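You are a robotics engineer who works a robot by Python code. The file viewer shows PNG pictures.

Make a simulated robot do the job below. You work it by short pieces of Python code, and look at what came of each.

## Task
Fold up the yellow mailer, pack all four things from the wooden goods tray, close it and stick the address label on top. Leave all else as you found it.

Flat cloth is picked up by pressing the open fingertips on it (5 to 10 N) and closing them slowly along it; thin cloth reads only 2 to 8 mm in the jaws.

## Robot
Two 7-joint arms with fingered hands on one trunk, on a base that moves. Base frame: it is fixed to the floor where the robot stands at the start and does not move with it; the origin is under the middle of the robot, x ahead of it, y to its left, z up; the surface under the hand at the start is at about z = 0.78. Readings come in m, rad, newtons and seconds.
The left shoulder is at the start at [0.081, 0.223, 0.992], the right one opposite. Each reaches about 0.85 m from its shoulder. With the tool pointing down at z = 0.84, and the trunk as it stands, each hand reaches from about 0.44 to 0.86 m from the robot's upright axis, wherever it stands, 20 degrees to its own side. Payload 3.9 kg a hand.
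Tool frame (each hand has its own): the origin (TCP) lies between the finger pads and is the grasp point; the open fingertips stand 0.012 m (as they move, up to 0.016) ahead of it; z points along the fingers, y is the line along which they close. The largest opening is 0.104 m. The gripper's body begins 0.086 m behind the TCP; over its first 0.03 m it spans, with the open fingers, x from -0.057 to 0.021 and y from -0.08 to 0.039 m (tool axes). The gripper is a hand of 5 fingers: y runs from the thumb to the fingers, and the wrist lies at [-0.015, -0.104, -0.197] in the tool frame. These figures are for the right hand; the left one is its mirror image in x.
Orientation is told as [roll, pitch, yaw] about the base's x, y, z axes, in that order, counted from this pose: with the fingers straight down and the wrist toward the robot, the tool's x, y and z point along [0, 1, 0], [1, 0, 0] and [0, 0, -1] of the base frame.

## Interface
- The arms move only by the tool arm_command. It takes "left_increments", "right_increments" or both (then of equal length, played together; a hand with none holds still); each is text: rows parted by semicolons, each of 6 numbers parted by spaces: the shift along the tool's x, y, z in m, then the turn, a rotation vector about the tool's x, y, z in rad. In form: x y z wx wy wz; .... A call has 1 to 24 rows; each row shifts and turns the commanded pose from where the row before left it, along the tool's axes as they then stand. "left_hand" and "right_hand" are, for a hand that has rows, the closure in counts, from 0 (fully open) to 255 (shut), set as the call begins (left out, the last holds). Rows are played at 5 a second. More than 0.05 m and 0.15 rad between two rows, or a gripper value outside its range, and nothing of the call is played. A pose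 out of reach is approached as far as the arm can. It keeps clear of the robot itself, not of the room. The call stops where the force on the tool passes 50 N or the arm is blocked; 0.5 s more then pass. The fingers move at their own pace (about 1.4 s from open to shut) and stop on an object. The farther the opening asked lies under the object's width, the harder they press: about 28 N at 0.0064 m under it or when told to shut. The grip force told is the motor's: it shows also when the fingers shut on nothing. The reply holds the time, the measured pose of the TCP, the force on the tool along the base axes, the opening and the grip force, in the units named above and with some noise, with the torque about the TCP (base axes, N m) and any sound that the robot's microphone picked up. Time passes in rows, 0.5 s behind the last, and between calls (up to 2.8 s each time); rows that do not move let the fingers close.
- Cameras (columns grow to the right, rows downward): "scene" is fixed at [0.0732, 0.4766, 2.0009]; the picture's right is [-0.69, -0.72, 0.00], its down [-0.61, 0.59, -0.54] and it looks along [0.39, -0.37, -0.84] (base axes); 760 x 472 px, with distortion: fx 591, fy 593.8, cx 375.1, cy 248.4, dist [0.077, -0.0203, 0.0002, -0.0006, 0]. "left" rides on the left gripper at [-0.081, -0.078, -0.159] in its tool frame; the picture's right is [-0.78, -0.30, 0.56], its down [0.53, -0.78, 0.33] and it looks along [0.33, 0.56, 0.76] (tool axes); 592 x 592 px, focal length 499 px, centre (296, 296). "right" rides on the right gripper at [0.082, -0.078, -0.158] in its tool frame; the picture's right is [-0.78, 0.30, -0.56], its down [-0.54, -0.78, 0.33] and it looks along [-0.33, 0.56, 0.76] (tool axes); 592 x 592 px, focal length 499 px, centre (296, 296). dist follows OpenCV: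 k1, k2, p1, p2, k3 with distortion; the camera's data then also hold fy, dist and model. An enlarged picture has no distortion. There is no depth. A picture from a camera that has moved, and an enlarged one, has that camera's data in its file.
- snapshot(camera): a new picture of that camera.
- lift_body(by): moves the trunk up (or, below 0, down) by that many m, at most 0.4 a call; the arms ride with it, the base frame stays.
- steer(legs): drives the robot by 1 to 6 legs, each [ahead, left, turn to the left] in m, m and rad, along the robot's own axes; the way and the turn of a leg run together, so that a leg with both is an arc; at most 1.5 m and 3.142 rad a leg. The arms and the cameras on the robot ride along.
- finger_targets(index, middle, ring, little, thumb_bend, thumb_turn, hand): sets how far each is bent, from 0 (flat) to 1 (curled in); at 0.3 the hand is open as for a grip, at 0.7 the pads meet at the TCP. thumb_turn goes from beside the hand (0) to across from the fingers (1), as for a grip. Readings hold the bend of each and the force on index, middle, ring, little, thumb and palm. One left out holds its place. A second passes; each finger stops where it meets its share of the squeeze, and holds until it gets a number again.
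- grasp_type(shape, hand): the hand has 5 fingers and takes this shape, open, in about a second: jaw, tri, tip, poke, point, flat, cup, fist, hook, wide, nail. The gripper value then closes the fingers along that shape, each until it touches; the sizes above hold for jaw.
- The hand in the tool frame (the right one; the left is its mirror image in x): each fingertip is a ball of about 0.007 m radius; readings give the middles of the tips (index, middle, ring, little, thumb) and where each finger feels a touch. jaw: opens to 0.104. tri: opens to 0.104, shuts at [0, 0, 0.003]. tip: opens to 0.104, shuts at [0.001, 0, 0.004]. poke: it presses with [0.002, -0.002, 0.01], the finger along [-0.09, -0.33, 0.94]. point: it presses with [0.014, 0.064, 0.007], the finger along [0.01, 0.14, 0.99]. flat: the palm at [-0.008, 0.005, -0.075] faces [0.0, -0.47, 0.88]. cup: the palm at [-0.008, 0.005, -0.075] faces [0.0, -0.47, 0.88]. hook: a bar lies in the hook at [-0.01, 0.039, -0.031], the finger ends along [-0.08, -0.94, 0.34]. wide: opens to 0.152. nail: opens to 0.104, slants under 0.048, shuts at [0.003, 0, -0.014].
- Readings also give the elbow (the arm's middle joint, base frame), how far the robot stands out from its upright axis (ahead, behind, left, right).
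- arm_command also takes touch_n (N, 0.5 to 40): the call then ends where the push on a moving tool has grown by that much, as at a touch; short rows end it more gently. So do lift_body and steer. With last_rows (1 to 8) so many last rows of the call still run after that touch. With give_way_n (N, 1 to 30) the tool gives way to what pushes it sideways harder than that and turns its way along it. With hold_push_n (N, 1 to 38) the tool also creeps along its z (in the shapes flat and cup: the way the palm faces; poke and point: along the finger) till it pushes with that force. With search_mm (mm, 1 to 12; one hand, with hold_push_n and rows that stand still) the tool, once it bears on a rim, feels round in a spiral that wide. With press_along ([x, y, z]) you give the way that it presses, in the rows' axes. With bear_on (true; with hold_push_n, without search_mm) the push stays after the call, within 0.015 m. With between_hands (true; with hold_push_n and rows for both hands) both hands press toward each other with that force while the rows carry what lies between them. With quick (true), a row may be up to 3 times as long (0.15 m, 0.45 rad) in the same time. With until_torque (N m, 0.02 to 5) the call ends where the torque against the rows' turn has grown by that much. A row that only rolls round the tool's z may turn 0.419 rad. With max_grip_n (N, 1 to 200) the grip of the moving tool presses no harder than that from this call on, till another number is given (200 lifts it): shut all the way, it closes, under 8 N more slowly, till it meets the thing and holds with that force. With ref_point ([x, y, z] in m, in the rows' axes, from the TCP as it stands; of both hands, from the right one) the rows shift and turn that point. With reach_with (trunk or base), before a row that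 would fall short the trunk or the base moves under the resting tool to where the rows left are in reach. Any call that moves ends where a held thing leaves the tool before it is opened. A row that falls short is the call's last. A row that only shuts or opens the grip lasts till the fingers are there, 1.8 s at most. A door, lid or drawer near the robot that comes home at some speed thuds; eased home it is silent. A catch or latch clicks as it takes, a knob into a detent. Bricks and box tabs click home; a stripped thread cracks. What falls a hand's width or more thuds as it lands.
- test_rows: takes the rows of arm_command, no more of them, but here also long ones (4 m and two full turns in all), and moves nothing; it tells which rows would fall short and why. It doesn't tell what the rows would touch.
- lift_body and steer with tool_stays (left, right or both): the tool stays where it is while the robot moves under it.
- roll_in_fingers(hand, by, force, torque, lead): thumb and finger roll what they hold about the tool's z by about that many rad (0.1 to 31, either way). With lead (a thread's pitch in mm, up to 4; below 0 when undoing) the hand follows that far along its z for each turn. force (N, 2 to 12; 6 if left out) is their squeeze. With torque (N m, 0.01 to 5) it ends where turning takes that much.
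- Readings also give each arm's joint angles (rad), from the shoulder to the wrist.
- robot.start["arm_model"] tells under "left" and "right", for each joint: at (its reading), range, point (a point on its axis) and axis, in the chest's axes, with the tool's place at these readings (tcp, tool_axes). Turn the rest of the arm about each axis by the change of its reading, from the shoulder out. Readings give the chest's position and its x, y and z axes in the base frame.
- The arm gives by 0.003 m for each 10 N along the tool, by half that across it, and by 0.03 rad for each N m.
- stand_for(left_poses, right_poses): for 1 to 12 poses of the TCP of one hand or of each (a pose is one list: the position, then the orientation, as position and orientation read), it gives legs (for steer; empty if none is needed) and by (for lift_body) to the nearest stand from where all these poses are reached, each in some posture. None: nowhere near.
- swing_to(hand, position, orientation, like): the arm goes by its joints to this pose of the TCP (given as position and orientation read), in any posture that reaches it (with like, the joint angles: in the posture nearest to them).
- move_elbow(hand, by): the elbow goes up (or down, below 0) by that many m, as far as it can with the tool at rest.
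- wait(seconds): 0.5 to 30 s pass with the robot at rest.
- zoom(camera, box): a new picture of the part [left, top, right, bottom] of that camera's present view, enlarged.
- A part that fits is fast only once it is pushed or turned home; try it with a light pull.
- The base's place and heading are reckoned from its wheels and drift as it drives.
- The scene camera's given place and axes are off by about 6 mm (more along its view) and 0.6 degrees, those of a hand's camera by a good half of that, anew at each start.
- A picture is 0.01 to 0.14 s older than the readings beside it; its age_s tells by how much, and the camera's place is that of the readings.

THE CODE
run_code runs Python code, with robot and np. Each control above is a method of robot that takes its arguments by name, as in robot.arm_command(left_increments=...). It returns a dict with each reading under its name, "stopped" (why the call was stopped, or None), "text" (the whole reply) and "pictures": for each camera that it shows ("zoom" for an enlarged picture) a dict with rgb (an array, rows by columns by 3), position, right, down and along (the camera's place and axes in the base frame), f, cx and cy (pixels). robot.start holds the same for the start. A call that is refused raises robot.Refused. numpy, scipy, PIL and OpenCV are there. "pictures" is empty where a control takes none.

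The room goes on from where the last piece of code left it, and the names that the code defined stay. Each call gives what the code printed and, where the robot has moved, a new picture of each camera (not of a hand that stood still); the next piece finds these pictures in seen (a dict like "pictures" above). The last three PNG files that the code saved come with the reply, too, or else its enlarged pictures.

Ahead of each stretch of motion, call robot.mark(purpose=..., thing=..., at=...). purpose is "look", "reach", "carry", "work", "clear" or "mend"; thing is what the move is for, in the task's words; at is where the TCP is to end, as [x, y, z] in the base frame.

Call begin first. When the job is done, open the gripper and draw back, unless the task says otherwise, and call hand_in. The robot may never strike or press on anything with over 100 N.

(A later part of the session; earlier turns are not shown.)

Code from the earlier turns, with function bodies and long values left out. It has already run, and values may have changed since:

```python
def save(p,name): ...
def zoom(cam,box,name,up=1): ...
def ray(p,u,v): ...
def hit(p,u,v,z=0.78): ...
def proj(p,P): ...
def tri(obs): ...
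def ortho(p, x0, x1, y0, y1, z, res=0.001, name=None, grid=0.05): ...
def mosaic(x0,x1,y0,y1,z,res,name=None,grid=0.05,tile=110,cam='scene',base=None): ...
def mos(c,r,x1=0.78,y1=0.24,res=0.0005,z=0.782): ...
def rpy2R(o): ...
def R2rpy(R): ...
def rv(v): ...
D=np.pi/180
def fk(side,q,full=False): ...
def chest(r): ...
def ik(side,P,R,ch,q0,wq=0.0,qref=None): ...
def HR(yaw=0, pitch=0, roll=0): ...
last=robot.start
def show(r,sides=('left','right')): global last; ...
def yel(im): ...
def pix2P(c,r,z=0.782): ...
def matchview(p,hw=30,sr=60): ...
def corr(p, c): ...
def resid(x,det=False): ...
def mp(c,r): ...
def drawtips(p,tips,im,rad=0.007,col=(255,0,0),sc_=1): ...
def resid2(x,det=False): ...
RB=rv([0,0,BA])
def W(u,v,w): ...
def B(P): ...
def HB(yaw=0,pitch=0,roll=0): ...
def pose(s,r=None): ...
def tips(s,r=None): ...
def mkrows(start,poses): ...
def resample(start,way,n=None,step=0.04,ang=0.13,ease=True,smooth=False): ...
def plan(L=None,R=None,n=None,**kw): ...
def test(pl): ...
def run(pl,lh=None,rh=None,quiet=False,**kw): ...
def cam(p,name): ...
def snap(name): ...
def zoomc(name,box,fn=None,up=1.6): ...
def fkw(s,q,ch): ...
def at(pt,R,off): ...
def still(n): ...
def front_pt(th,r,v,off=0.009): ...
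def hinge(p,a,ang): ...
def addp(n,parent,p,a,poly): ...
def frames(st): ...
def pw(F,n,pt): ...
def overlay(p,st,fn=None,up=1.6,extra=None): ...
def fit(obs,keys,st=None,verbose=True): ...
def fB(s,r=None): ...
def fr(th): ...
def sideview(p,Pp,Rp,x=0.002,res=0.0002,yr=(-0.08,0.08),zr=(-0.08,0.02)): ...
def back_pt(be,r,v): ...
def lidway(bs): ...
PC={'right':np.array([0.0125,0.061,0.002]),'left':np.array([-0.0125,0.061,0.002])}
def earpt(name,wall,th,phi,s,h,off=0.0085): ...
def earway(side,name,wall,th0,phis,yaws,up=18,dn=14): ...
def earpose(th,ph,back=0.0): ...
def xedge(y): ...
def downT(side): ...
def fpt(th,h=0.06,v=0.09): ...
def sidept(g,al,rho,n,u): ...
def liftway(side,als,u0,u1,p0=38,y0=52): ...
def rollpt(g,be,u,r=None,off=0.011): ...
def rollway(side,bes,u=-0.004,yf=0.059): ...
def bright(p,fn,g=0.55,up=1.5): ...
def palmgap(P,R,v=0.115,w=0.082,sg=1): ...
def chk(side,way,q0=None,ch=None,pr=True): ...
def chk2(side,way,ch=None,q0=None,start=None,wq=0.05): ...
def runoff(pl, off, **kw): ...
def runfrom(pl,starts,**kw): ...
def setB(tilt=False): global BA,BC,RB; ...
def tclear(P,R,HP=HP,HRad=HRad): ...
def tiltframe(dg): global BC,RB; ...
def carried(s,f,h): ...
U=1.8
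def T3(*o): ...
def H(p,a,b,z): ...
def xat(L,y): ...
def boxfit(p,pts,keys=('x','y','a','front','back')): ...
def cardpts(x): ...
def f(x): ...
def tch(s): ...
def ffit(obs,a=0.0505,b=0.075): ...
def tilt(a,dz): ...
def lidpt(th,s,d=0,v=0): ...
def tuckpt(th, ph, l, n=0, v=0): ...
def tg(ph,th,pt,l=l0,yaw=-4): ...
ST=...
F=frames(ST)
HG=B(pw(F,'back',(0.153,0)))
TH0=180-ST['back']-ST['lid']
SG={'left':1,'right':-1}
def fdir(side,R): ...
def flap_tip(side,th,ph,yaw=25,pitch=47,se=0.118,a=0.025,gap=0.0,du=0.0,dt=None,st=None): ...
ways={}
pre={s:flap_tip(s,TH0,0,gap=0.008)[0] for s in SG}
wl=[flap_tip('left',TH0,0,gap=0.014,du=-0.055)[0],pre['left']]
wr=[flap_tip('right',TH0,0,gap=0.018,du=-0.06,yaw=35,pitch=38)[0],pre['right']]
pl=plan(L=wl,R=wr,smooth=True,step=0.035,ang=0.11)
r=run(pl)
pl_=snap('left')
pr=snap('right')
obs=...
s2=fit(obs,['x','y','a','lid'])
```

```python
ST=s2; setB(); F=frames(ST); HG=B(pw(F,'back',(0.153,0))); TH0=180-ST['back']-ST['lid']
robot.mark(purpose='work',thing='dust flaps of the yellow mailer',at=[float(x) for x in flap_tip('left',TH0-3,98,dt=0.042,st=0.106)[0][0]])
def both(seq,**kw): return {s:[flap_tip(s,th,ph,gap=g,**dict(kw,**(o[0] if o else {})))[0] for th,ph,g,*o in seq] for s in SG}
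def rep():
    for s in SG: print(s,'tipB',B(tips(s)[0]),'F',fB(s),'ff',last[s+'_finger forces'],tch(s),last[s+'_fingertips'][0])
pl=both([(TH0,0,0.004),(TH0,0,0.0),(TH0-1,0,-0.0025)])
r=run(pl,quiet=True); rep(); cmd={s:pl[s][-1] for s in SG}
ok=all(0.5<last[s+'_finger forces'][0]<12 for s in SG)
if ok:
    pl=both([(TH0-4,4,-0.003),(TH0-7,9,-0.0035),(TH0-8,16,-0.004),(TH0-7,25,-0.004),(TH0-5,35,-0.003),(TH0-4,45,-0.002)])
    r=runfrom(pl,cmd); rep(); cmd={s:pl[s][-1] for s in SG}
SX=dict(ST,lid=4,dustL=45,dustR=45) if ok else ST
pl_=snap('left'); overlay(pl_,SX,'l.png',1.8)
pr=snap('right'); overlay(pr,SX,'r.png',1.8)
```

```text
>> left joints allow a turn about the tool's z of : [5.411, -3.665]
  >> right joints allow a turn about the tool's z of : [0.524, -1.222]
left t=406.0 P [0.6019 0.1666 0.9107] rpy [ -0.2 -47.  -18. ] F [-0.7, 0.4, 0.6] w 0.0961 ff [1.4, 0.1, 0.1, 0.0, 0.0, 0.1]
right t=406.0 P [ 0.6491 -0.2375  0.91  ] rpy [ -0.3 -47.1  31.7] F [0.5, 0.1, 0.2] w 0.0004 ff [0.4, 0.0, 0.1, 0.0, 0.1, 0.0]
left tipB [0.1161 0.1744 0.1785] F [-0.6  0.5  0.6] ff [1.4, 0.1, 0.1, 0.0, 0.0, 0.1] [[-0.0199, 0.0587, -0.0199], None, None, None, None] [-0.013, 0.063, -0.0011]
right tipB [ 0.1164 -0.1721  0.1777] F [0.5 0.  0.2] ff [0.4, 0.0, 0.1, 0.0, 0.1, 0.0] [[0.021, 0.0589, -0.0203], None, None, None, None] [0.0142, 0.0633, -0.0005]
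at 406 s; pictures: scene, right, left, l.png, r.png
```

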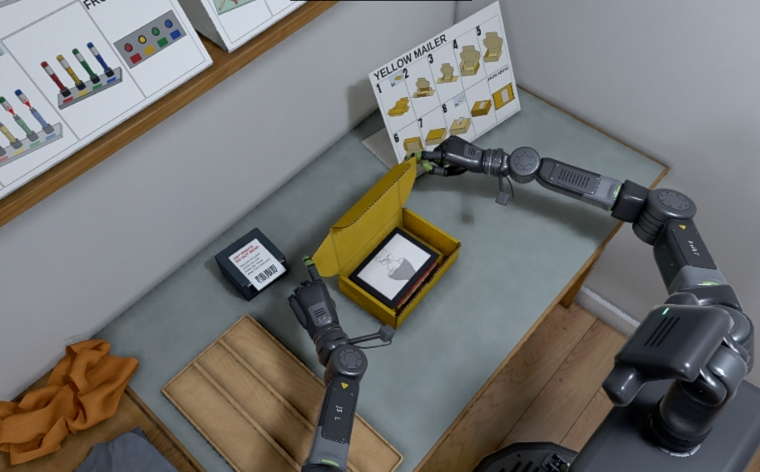

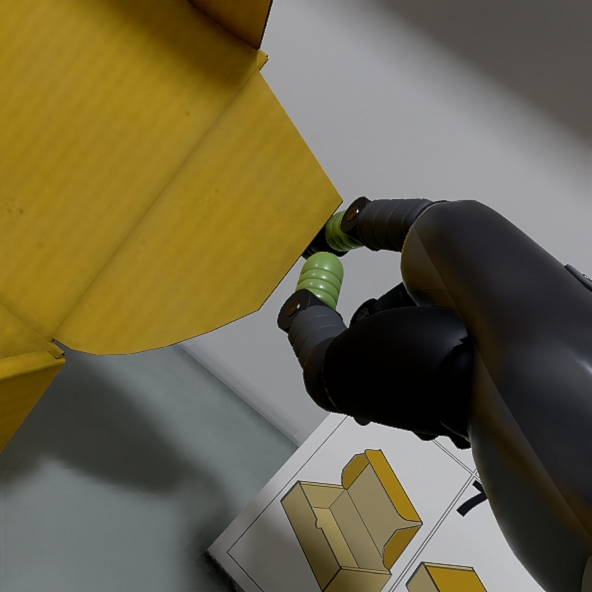

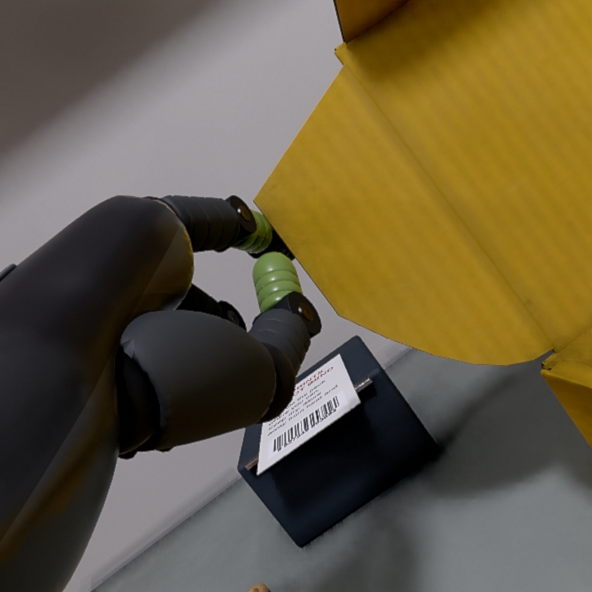

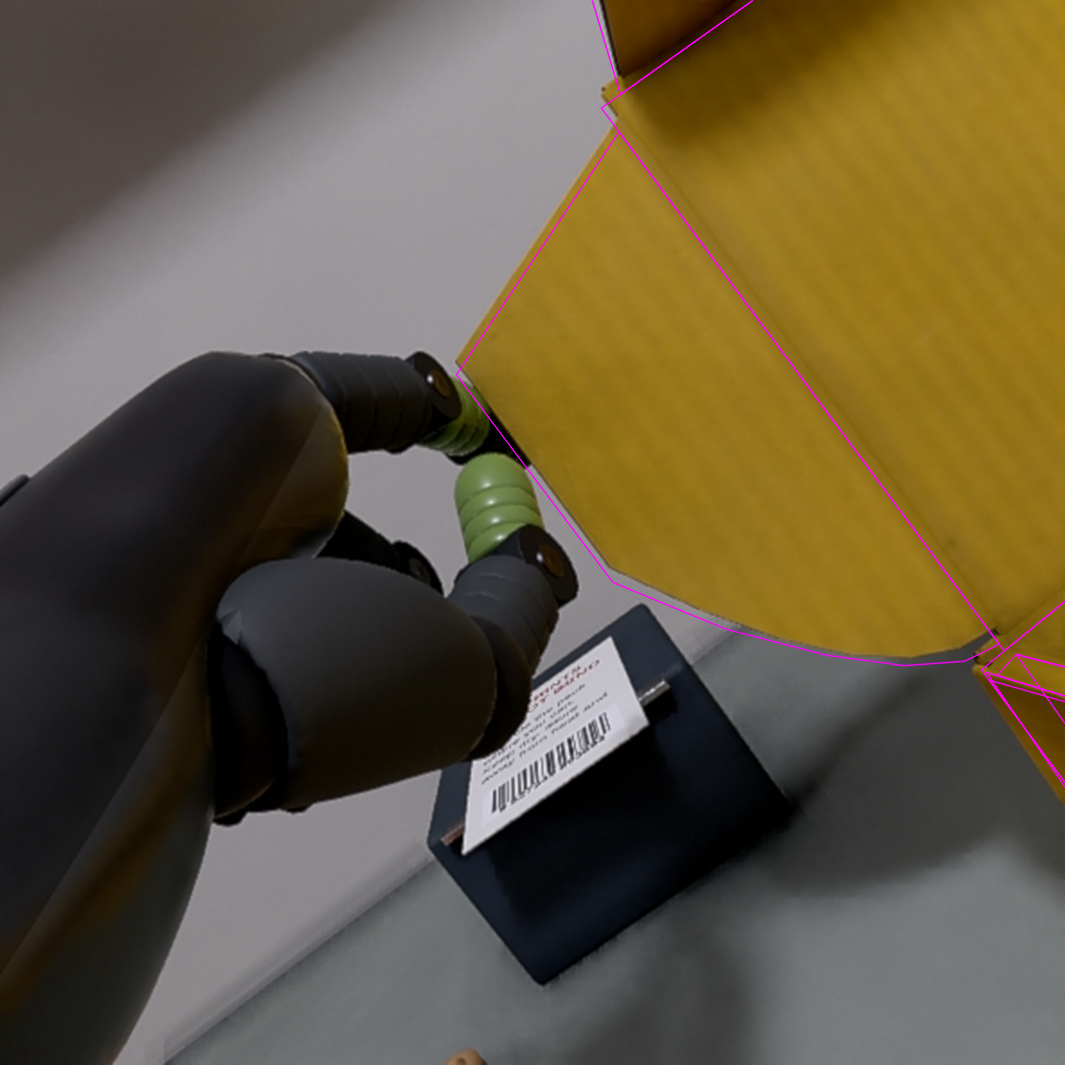

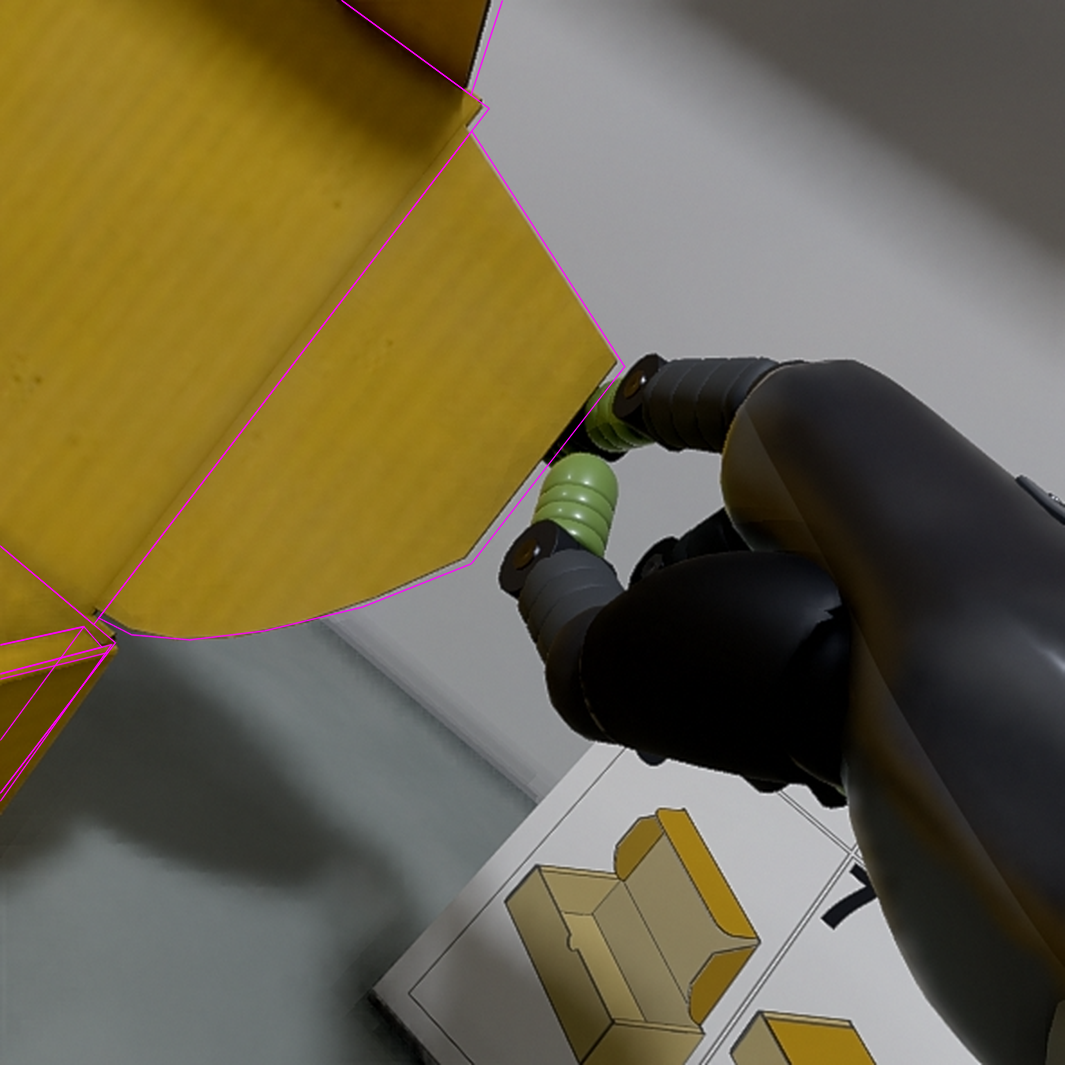

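```python
pl=both([(TH0-2,1,-0.0038),(TH0-4.5,5,-0.0042),(TH0-7,10,-0.0046),(TH0-7.5,17,-0.005),(TH0-6.5,26,-0.005),(TH0-5,36,-0.004),(TH0-4,45,-0.003)],a=0.024)
r=runfrom(pl,cmd); rep(); cmd={s:pl[s][-1] for s in SG}
SX=dict(ST,lid=4,dustL=45,dustR=45)
pl_=snap('left'); overlay(pl_,SX,'l.png',1.8)
pr=snap('right'); overlay(pr,SX,'r.png',1.8)
```

```text
>> left joints allow a turn about the tool's z of : [5.585, -2.443]
  >> right joints allow a turn about the tool's z of : [0.524, -2.618]
left t=407.8 P [0.5557 0.1398 0.9152] rpy [ -0.9 -47.2 -17.5] F [-0.6, 3.5, -0.3] w 0.0 ff [2.7, 0.0, 0.1, 0.1, 0.1, 0.0]
right t=407.8 P [ 0.5973 -0.2248  0.9137] rpy [  0.2 -47.4  31.1] F [0.7, -4.0, 1.8] w 0.0004 ff [2.9, 0.0, 0.0, 0.1, 0.0, 0.0]
   left B [0.0342 0.1824 0.1362] err mm [ 1.8 -1.1  3.7] deg 0.7 q [ 1.76  0.77 -1.92  1.88 -0.25 -0.78  1.92]
   right B [ 0.0337 -0.1845  0.1347] err mm [ 1.1 -1.1  1.8] deg 0.5 q [ 1.27  1.08 -1.23  1.56  2.35 -0.06 -0.99]
left tipB [0.0679 0.1507 0.1827] F [-0.2  3.5 -0.3] ff [2.7, 0.0, 0.1, 0.1, 0.1, 0.0] [[-0.0214, 0.0578, -0.0239], None, None, None, None] [-0.0152, 0.0638, 0.0007]
right tipB [ 0.0659 -0.1522  0.1813] F [ 0.2 -4.1  1.8] ff [2.9, 0.0, 0.0, 0.1, 0.0, 0.0] [[0.021, 0.0566, -0.0294], None, None, None, None] [0.0161, 0.0632, 0.0]
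at 408 s; pictures: scene, right, left, l.png, r.png
```

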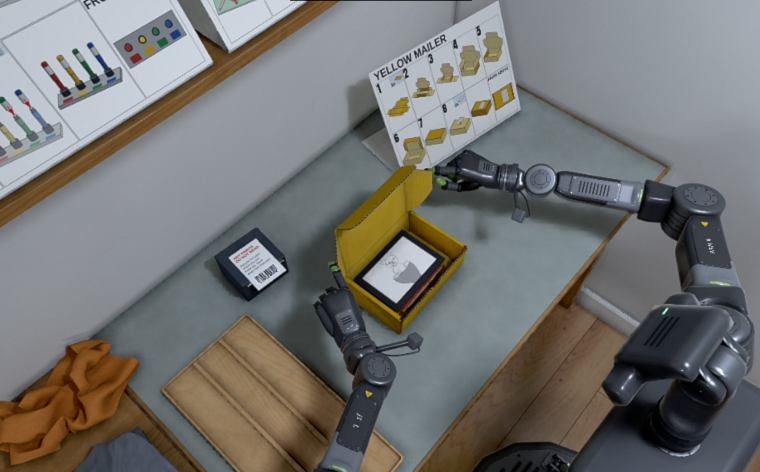

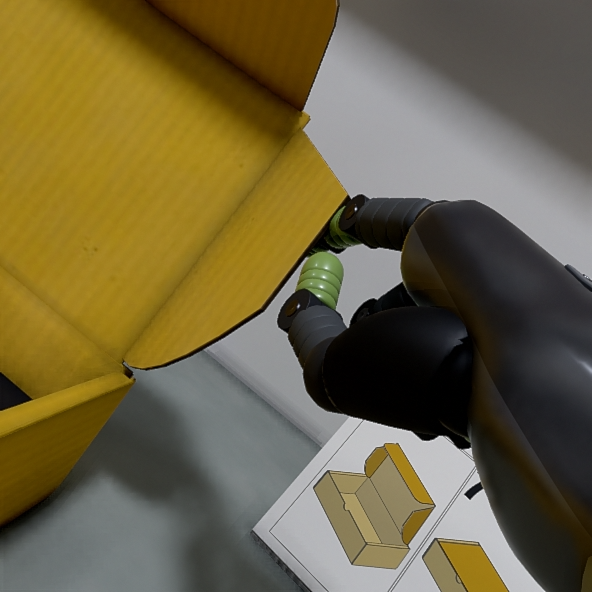

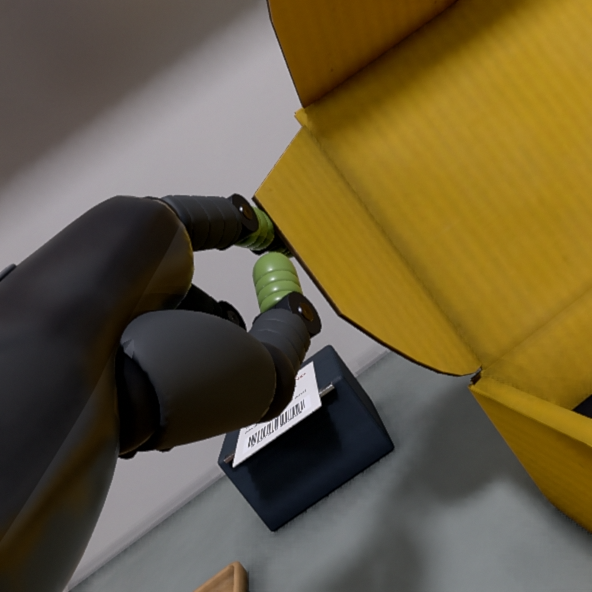

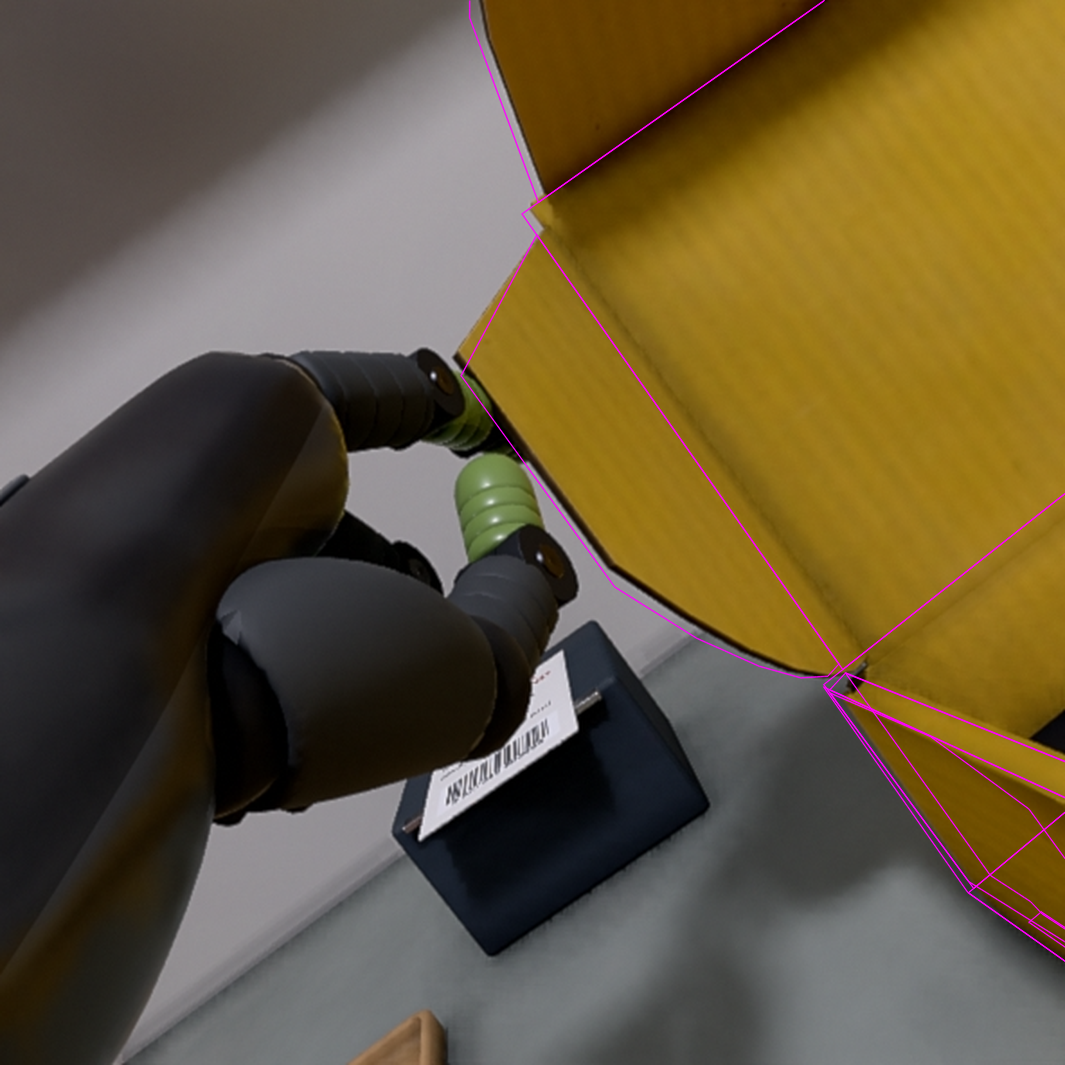

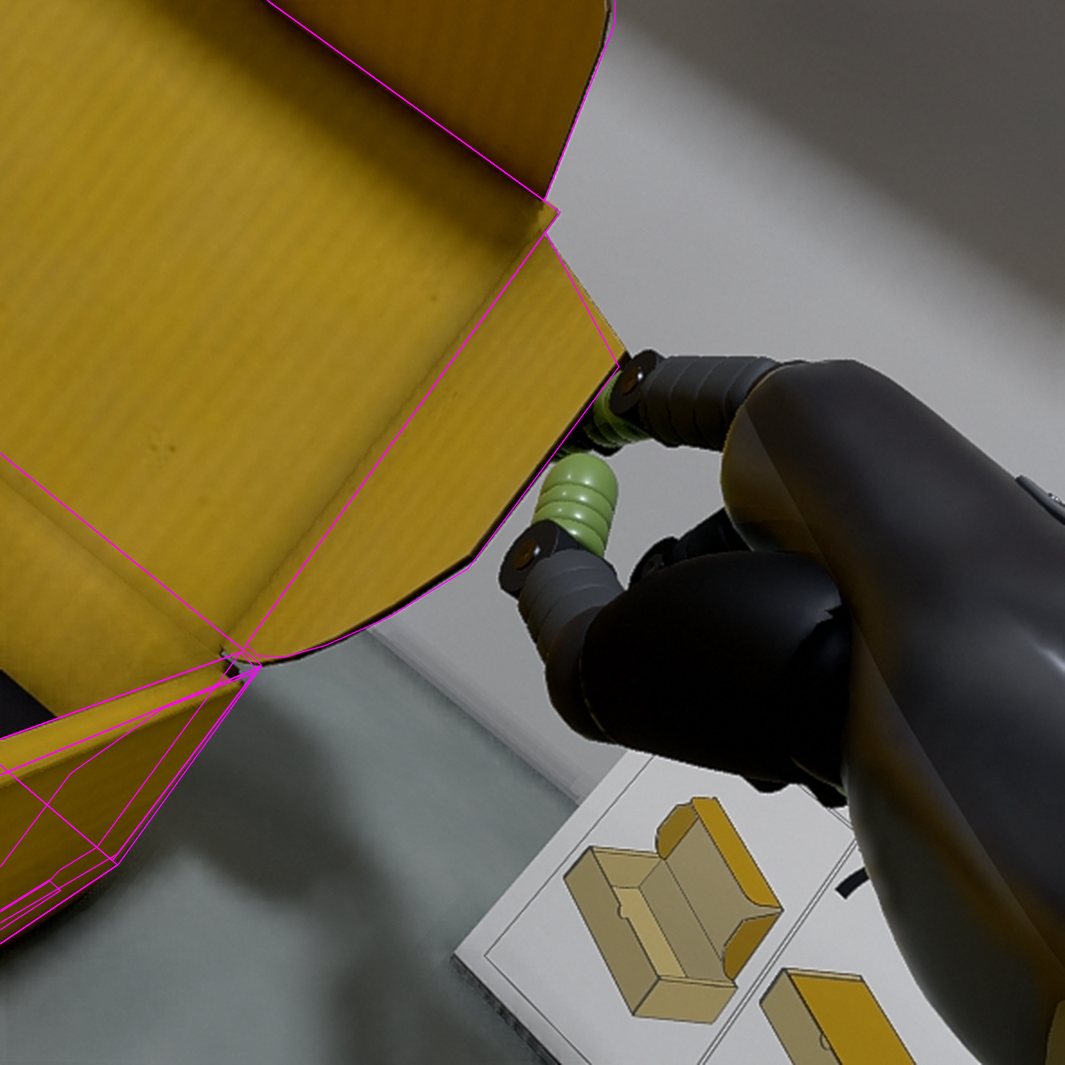

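```python
obs=[(pl_,'dustL',(0.2784,0.174),(457/U,356/U)),(pl_,'dustL',(0.2208,0.174),(613/U,568/U)),(pl_,'lid',(0.3077,0.111),(532/U,205/U)),(pl_,'lid',(0.155,0.111),(866/U,661/U)),
(pr,'dustR',(0.2784,-0.174),(628/U,352/U)),(pr,'dustR',(0.2208,-0.174),(472/U,561/U)),(pr,'lid',(0.3077,-0.111),(557/U,212/U)),(pr,'lid',(0.155,-0.111),(222/U,650/U))]
ps=zoomc('scene',[290,140,490,340])
s2=fit(obs,['x','y','a','lid','dustL','dustR'],SX)
overlay(pl_,s2,'l.png',1.8); overlay(pr,s2,'r.png',1.8); overlay(ps,s2,'s.png',1.8)
```

```text
{'x': 0.528, 'y': -0.0472, 'a': 5.5262, 'lid': -0.5647, 'dustL': 45.3962, 'dustR': 45.0251} res mm [ 0.3  0.5  1.   1.2 -0.7  1.6 -0.2  1.9  0.3  0.3 -0.8  0.4  1.4  0.2  0.3  2. ]
at 408 s; pictures: l.png, r.png, s.png
```

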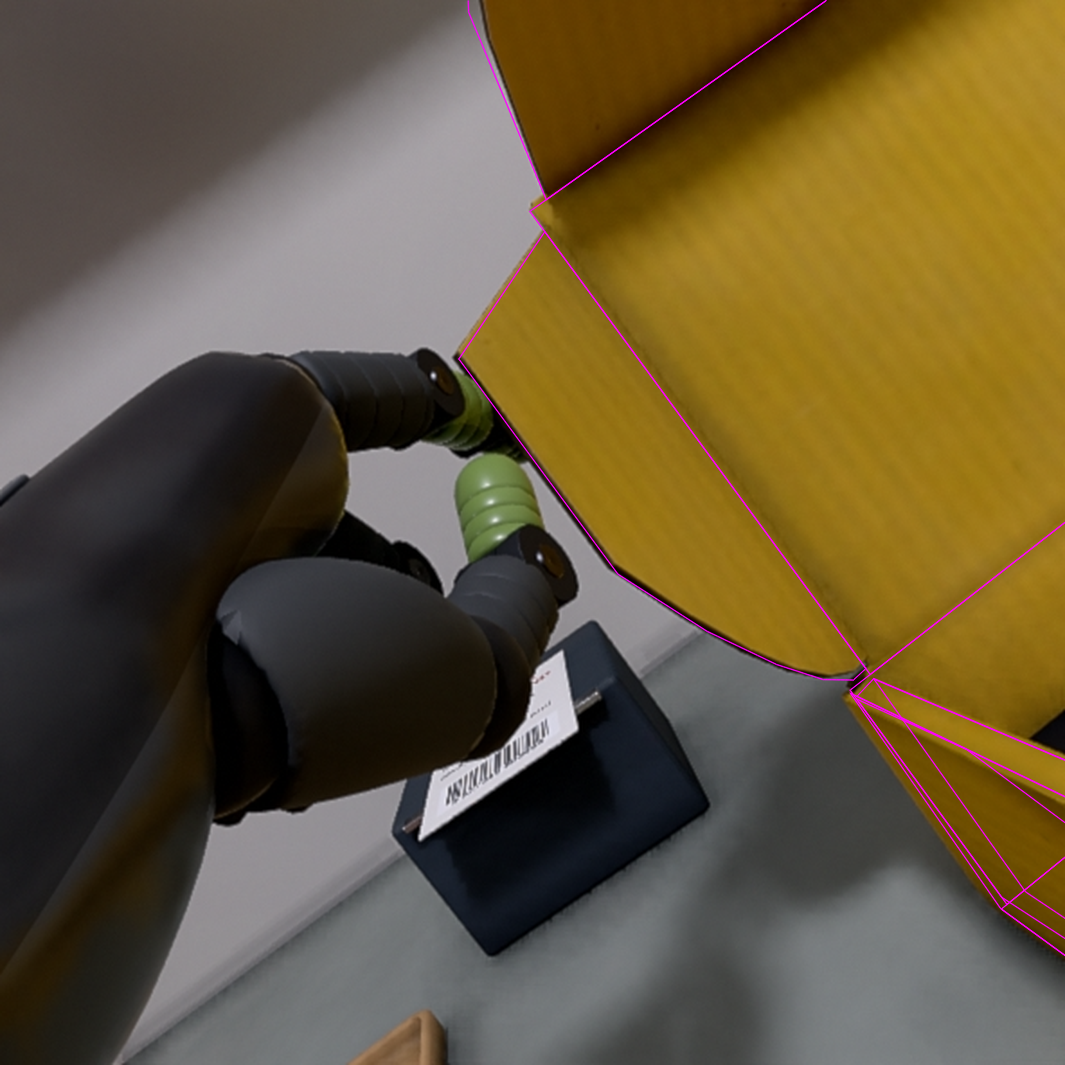

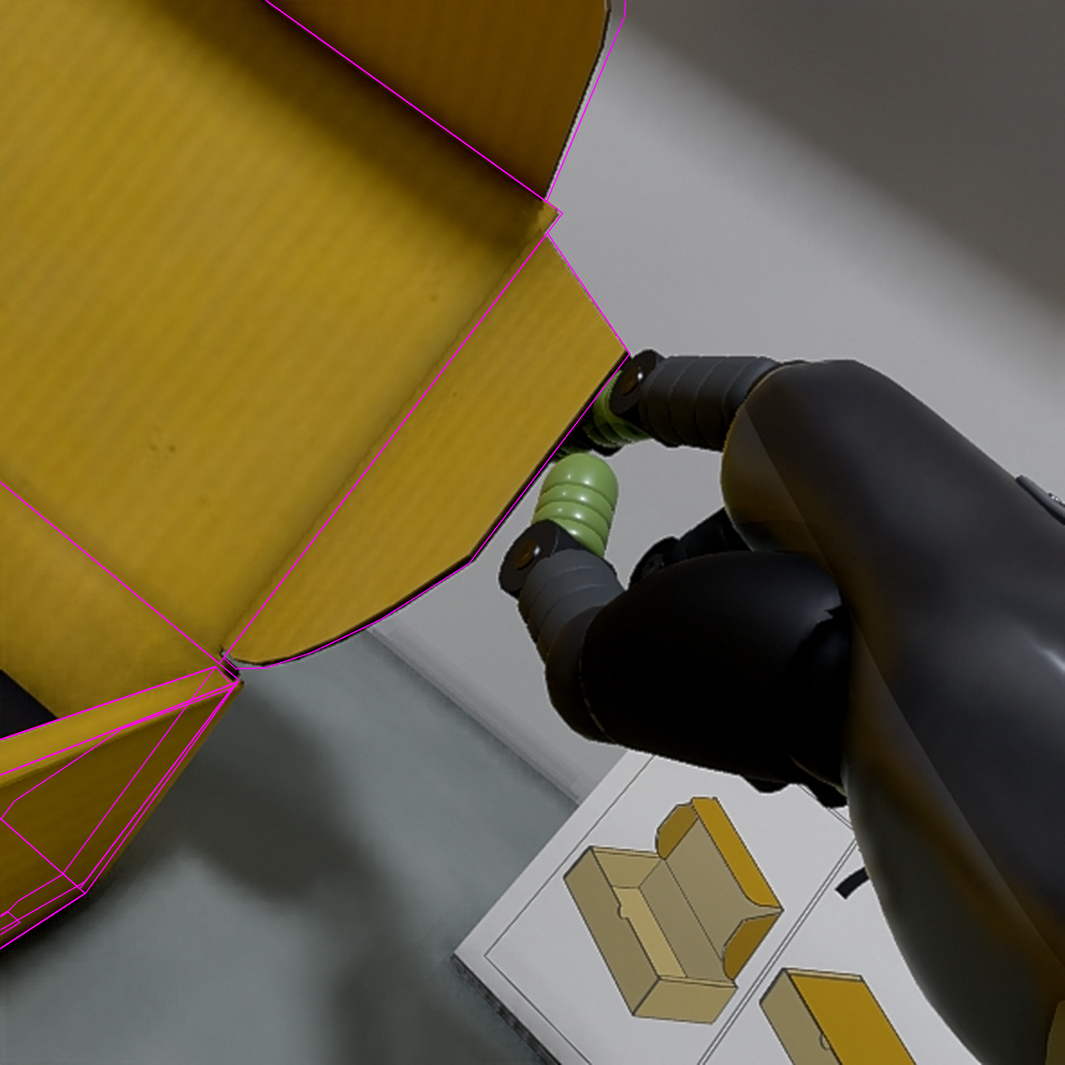

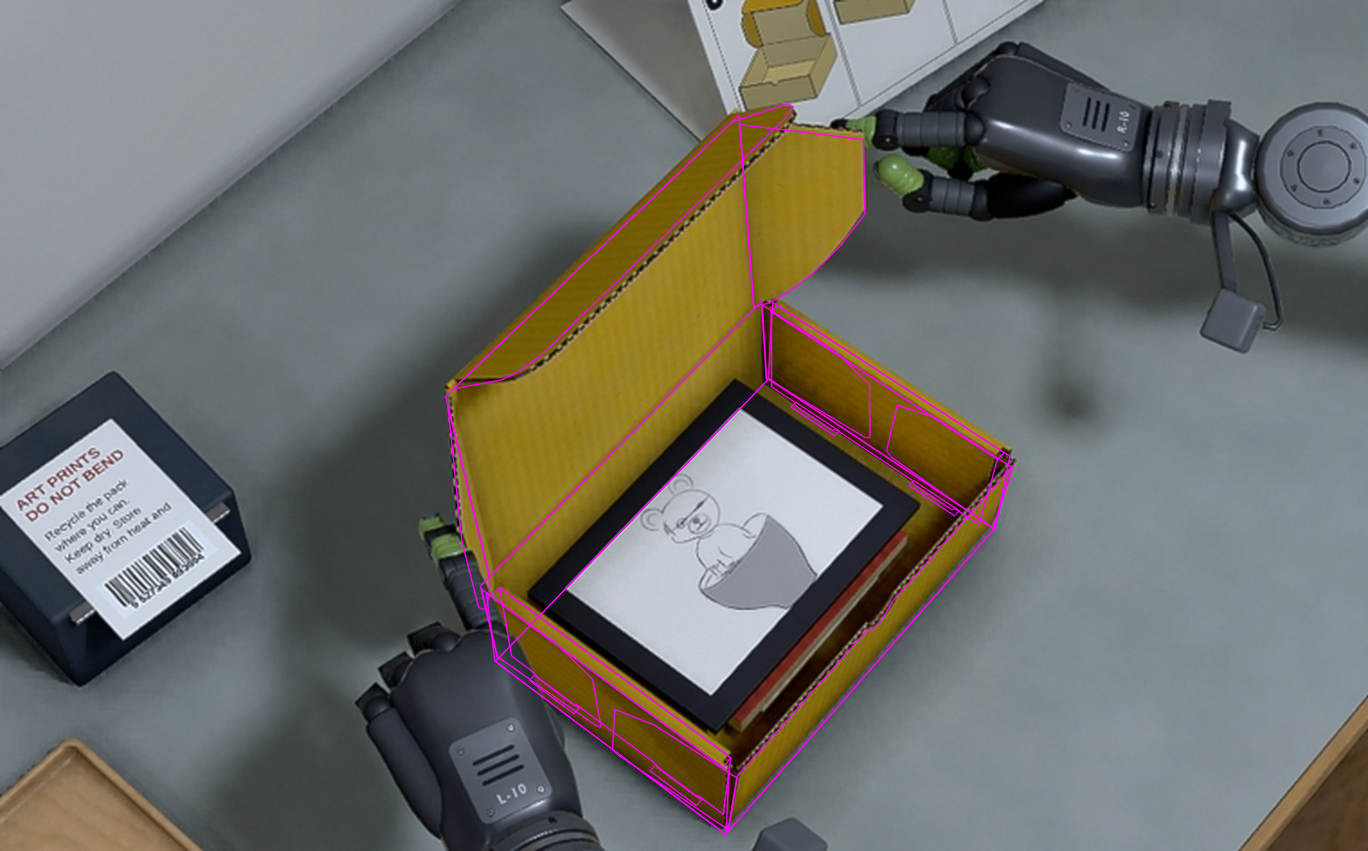

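```python
off={s:(cmd[s][0]-pose(s)[0]) for s in SG}
ST=s2; setB(); F=frames(ST); HG=B(pw(F,'back',(0.153,0))); TH0=95.0
def onflap(s,th,ph):
    g=SG[s]; e=np.array([-np.cos(th*D),0,np.sin(th*D)]); dn=np.array([-np.sin(th*D),0,-np.cos(th*D)]); vv=np.array([0,g,0.])
    fd=np.cos(ph*D)*vv+np.sin(ph*D)*dn; no=np.sin(ph*D)*vv-np.cos(ph*D)*dn; rel=B(tips(s)[0])-lidpt(th,0,0,g*0.111)
    return np.round([rel@e,rel@fd,rel@no],4)
for s in SG: print(s,onflap(s,95.5,45.2),off[s].round(4))
print(flap_tip('left',95.5,45.2,a=0.024)[2])
seq=[(94.5,54,-0.003,dict(a=0.0245)),(94,63,-0.0025,dict(a=0.025)),(94,72,-0.002,dict(dt=0.0415,st=0.1045)),(93.5,81,-0.002,dict(dt=0.041,st=0.1045)),(93,90,-0.002,dict(dt=0.0405,st=0.1045)),(92.5,96,-0.002,dict(dt=0.040,st=0.1045)),(92,99,-0.002,dict(dt=0.040,st=0.1045))]
pl=both(seq)
r=runfrom(pl,cmd); rep(); cmd={s:pl[s][-1] for s in SG}
SX=dict(ST,lid=2,dustL=99,dustR=99)
pl_=snap('left'); overlay(pl_,SX,'l.png',1.8)
pr=snap('right'); overlay(pr,SX,'r.png',1.8)
ps=zoomc('scene',[290,140,490,340]); overlay(ps,SX,'s.png',1.8)
```

```text
left [0.1073 0.0412 0.0174] [-0.0018  0.0011 -0.0037]
right [0.1063 0.0372 0.0187] [-0.0011  0.0011 -0.0018]
(np.float64(0.10601395257646352), np.float64(0.046697403897476626), np.float64(0.015734040405398882))
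  >> left joints allow a turn about the tool's z of : [5.585, -2.094]
  >> right joints allow a turn about the tool's z of : [0.349, -3.142]
left t=409.9 P [0.5295 0.0977 0.9127] rpy [ -0.5 -47.  -19. ] F [-0.5, 2.9, -1.8] w 0.0 ff [2.9, 0.0, 0.0, 0.0, 0.0, 0.0]
right t=409.9 P [ 0.5586 -0.1888  0.9128] rpy [  0.1 -47.3  30. ] F [1.0, -3.1, 0.6] w 0.0959 ff [3.0, 0.0, 0.0, 0.1, 0.0, 0.0]
   left B [0.0154 0.1441 0.1337] err mm [-0.5  1.3  0.4] deg 0.3 q [ 1.76  0.7  -1.92  1.96 -0.21 -0.9   1.88]
   right B [ 0.0168 -0.1439  0.1338] err mm [ 1.  -1.5  0.2] deg 0.6 q [ 1.52  1.14 -1.61  1.79  2.51  0.2  -1.04]
left tipB [0.0492 0.1148 0.1798] F [-0.2  2.9 -1.8] ff [2.9, 0.0, 0.0, 0.0, 0.0, 0.0] [[-0.0176, 0.0675, 0.0052], None, None, None, None] [-0.0126, 0.063, 0.0]
right tipB [ 0.0492 -0.1134  0.1789] F [ 0.7 -3.2  0.6] ff [3.0, 0.0, 0.0, 0.1, 0.0, 0.0] [[0.0183, 0.0668, 0.0049], None, None, None, None] [0.0144, 0.0617, 0.0004]
at 410 s; pictures: scene, right, left, l.png, r.png, s.png
```

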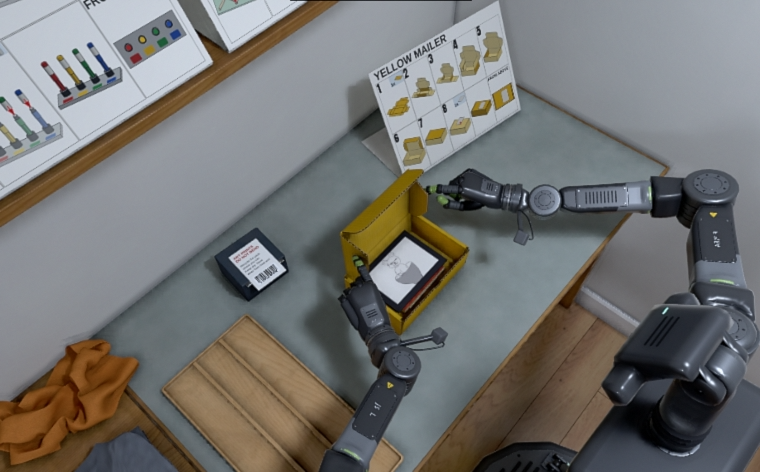

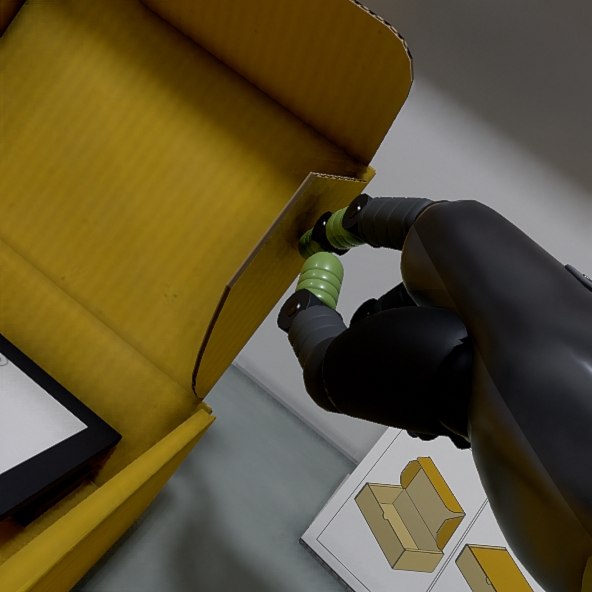

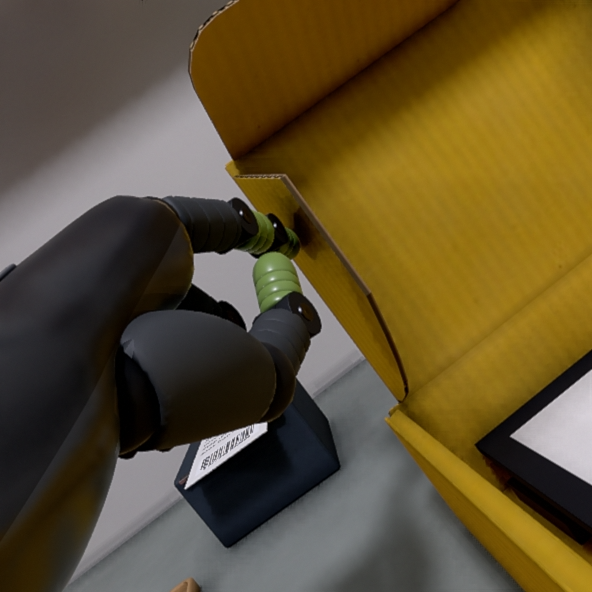

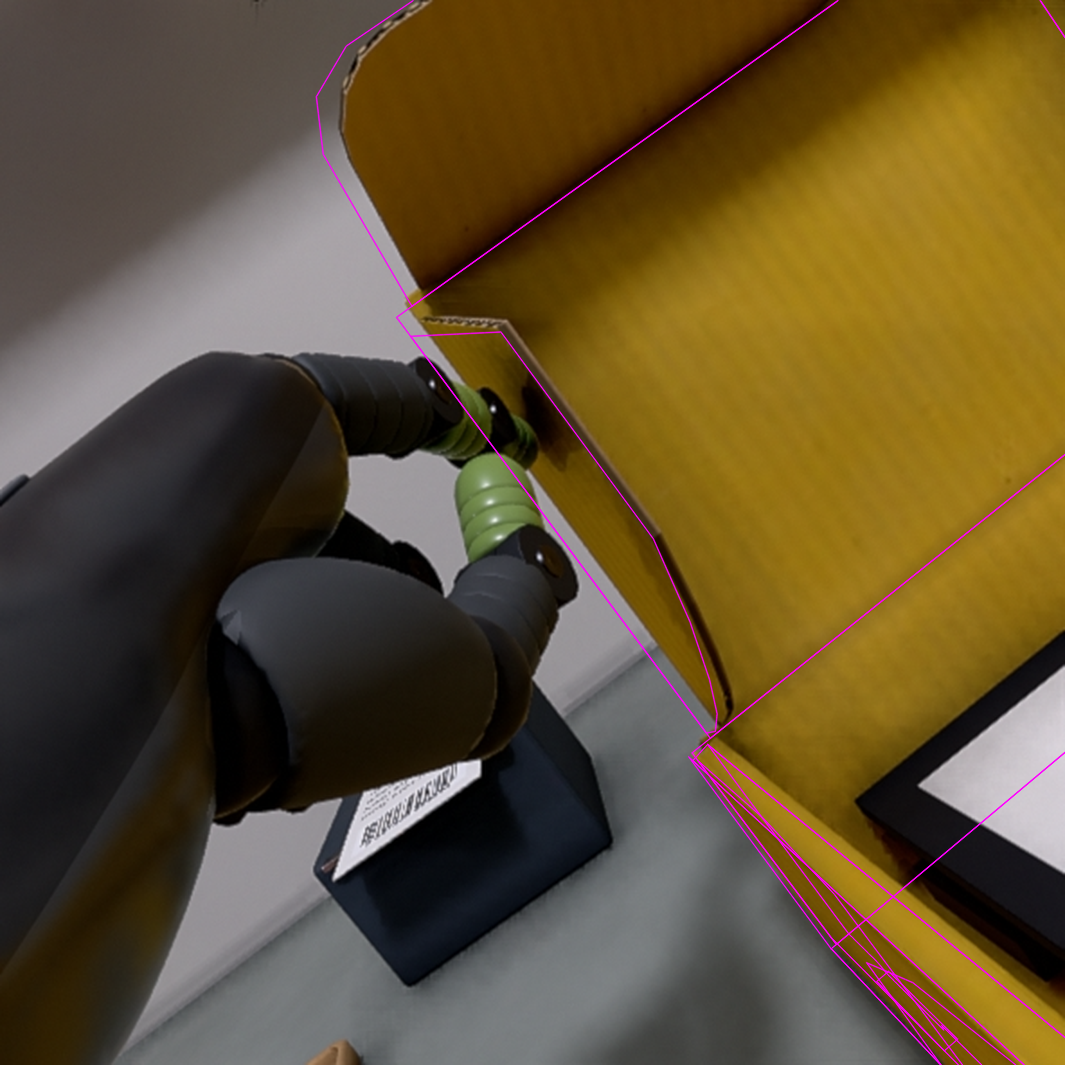

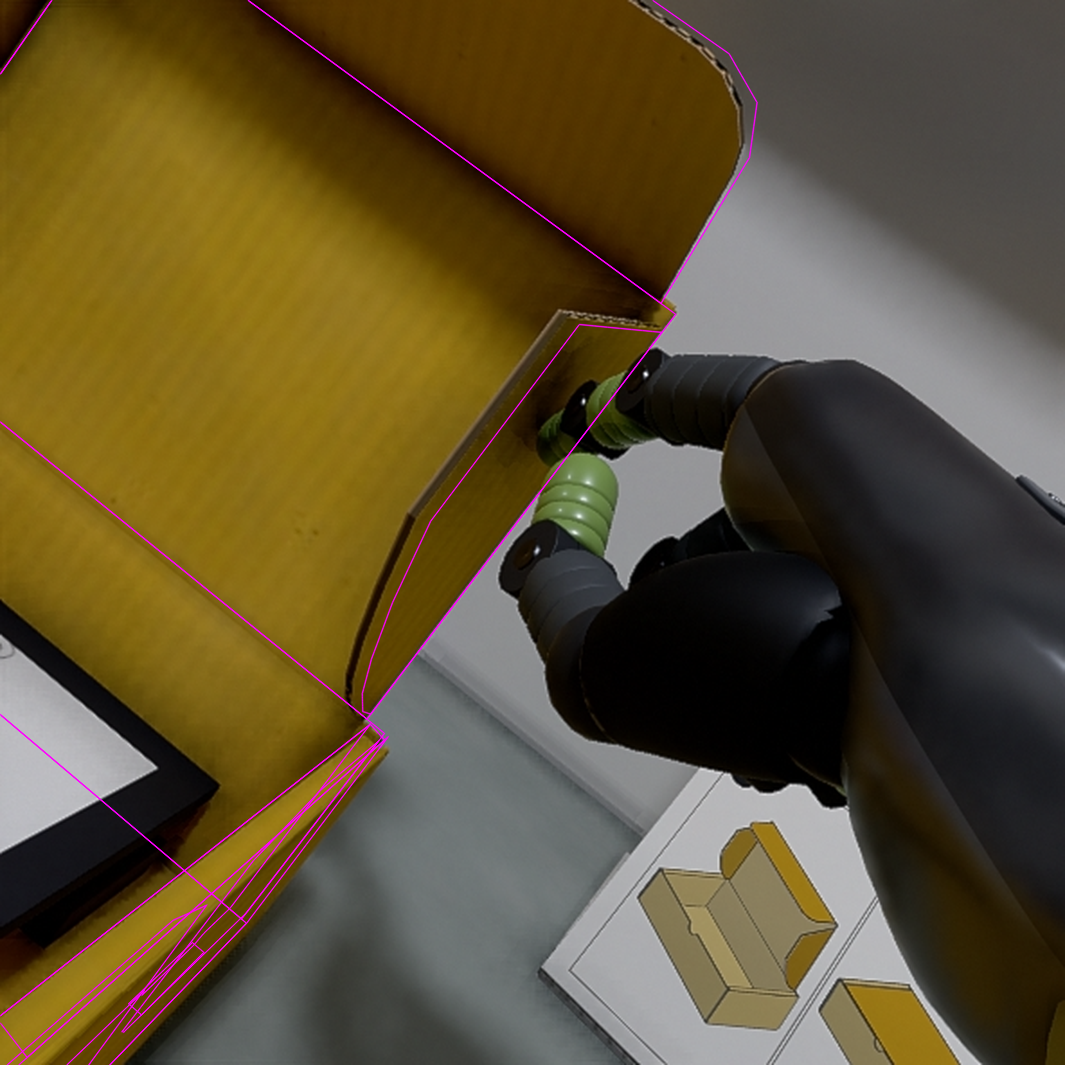

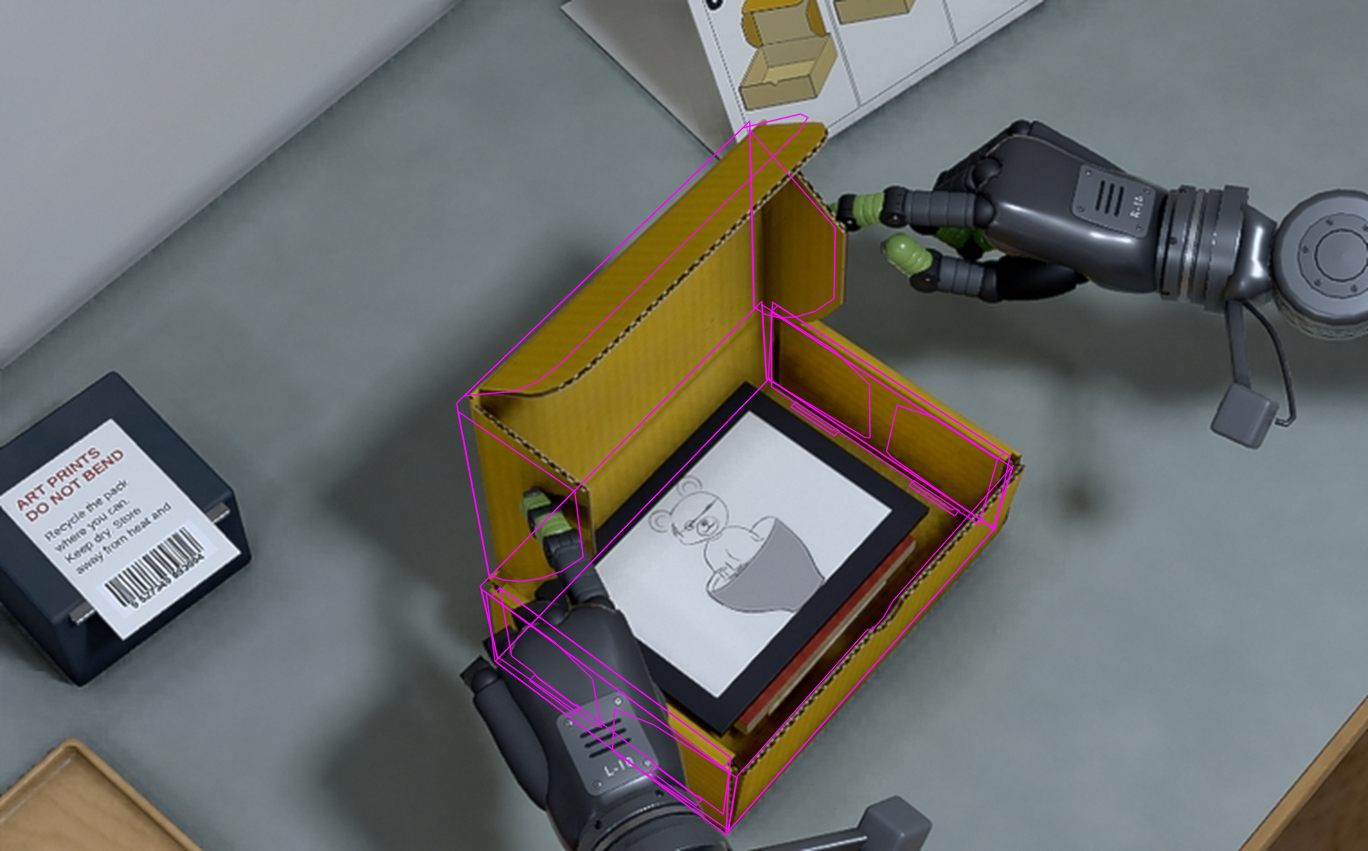

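```python
obs=[(pl_,'dustL',(0.2784,0.174),(506/U,324/U)),(pl_,'dustL',(0.2208,0.174),(659/U,537/U)),(pl_,'lid',(0.3077,0.111),(406/U,303/U)),(pl_,'sideL',(0.0803,0.195,0.0),(693/U,755/U)),(pl_,'tuck',(0.358,0.1055),(341/U,135/U)),
(pr,'dustR',(0.2784,-0.174),(563/U,313/U)),(pr,'dustR',(0.2208,-0.174),(412/U,516/U)),(pr,'lid',(0.3077,-0.111),(676/U,309/U)),(pr,'sideR',(0.0803,-0.195,0.0),(387/U,753/U)),(pr,'tuck',(0.358,-0.1055),(743/U,150/U))]
s2=fit(obs,['x','y','a','lid','dustL','dustR','tuck'],SX)
overlay(pl_,s2,'l.png',1.8); overlay(pr,s2,'r.png',1.8); overlay(ps,s2,'s.png',1.8)
```

```text
{'x': 0.5206, 'y': -0.0489, 'a': 4.644, 'lid': 2.7557, 'dustL': 97.8568, 'dustR': 102.5253, 'tuck': 52.8828} res mm [ 0.2  0.7  1.2  1.2 -1.   0.9  1.   1.6 -1.2  2.5  0.3 -0.3 -0.5  0.5  2.   0.4  0.3 -0.   1.8  0.6]
at 410 s; pictures: l.png, r.png, s.png
```

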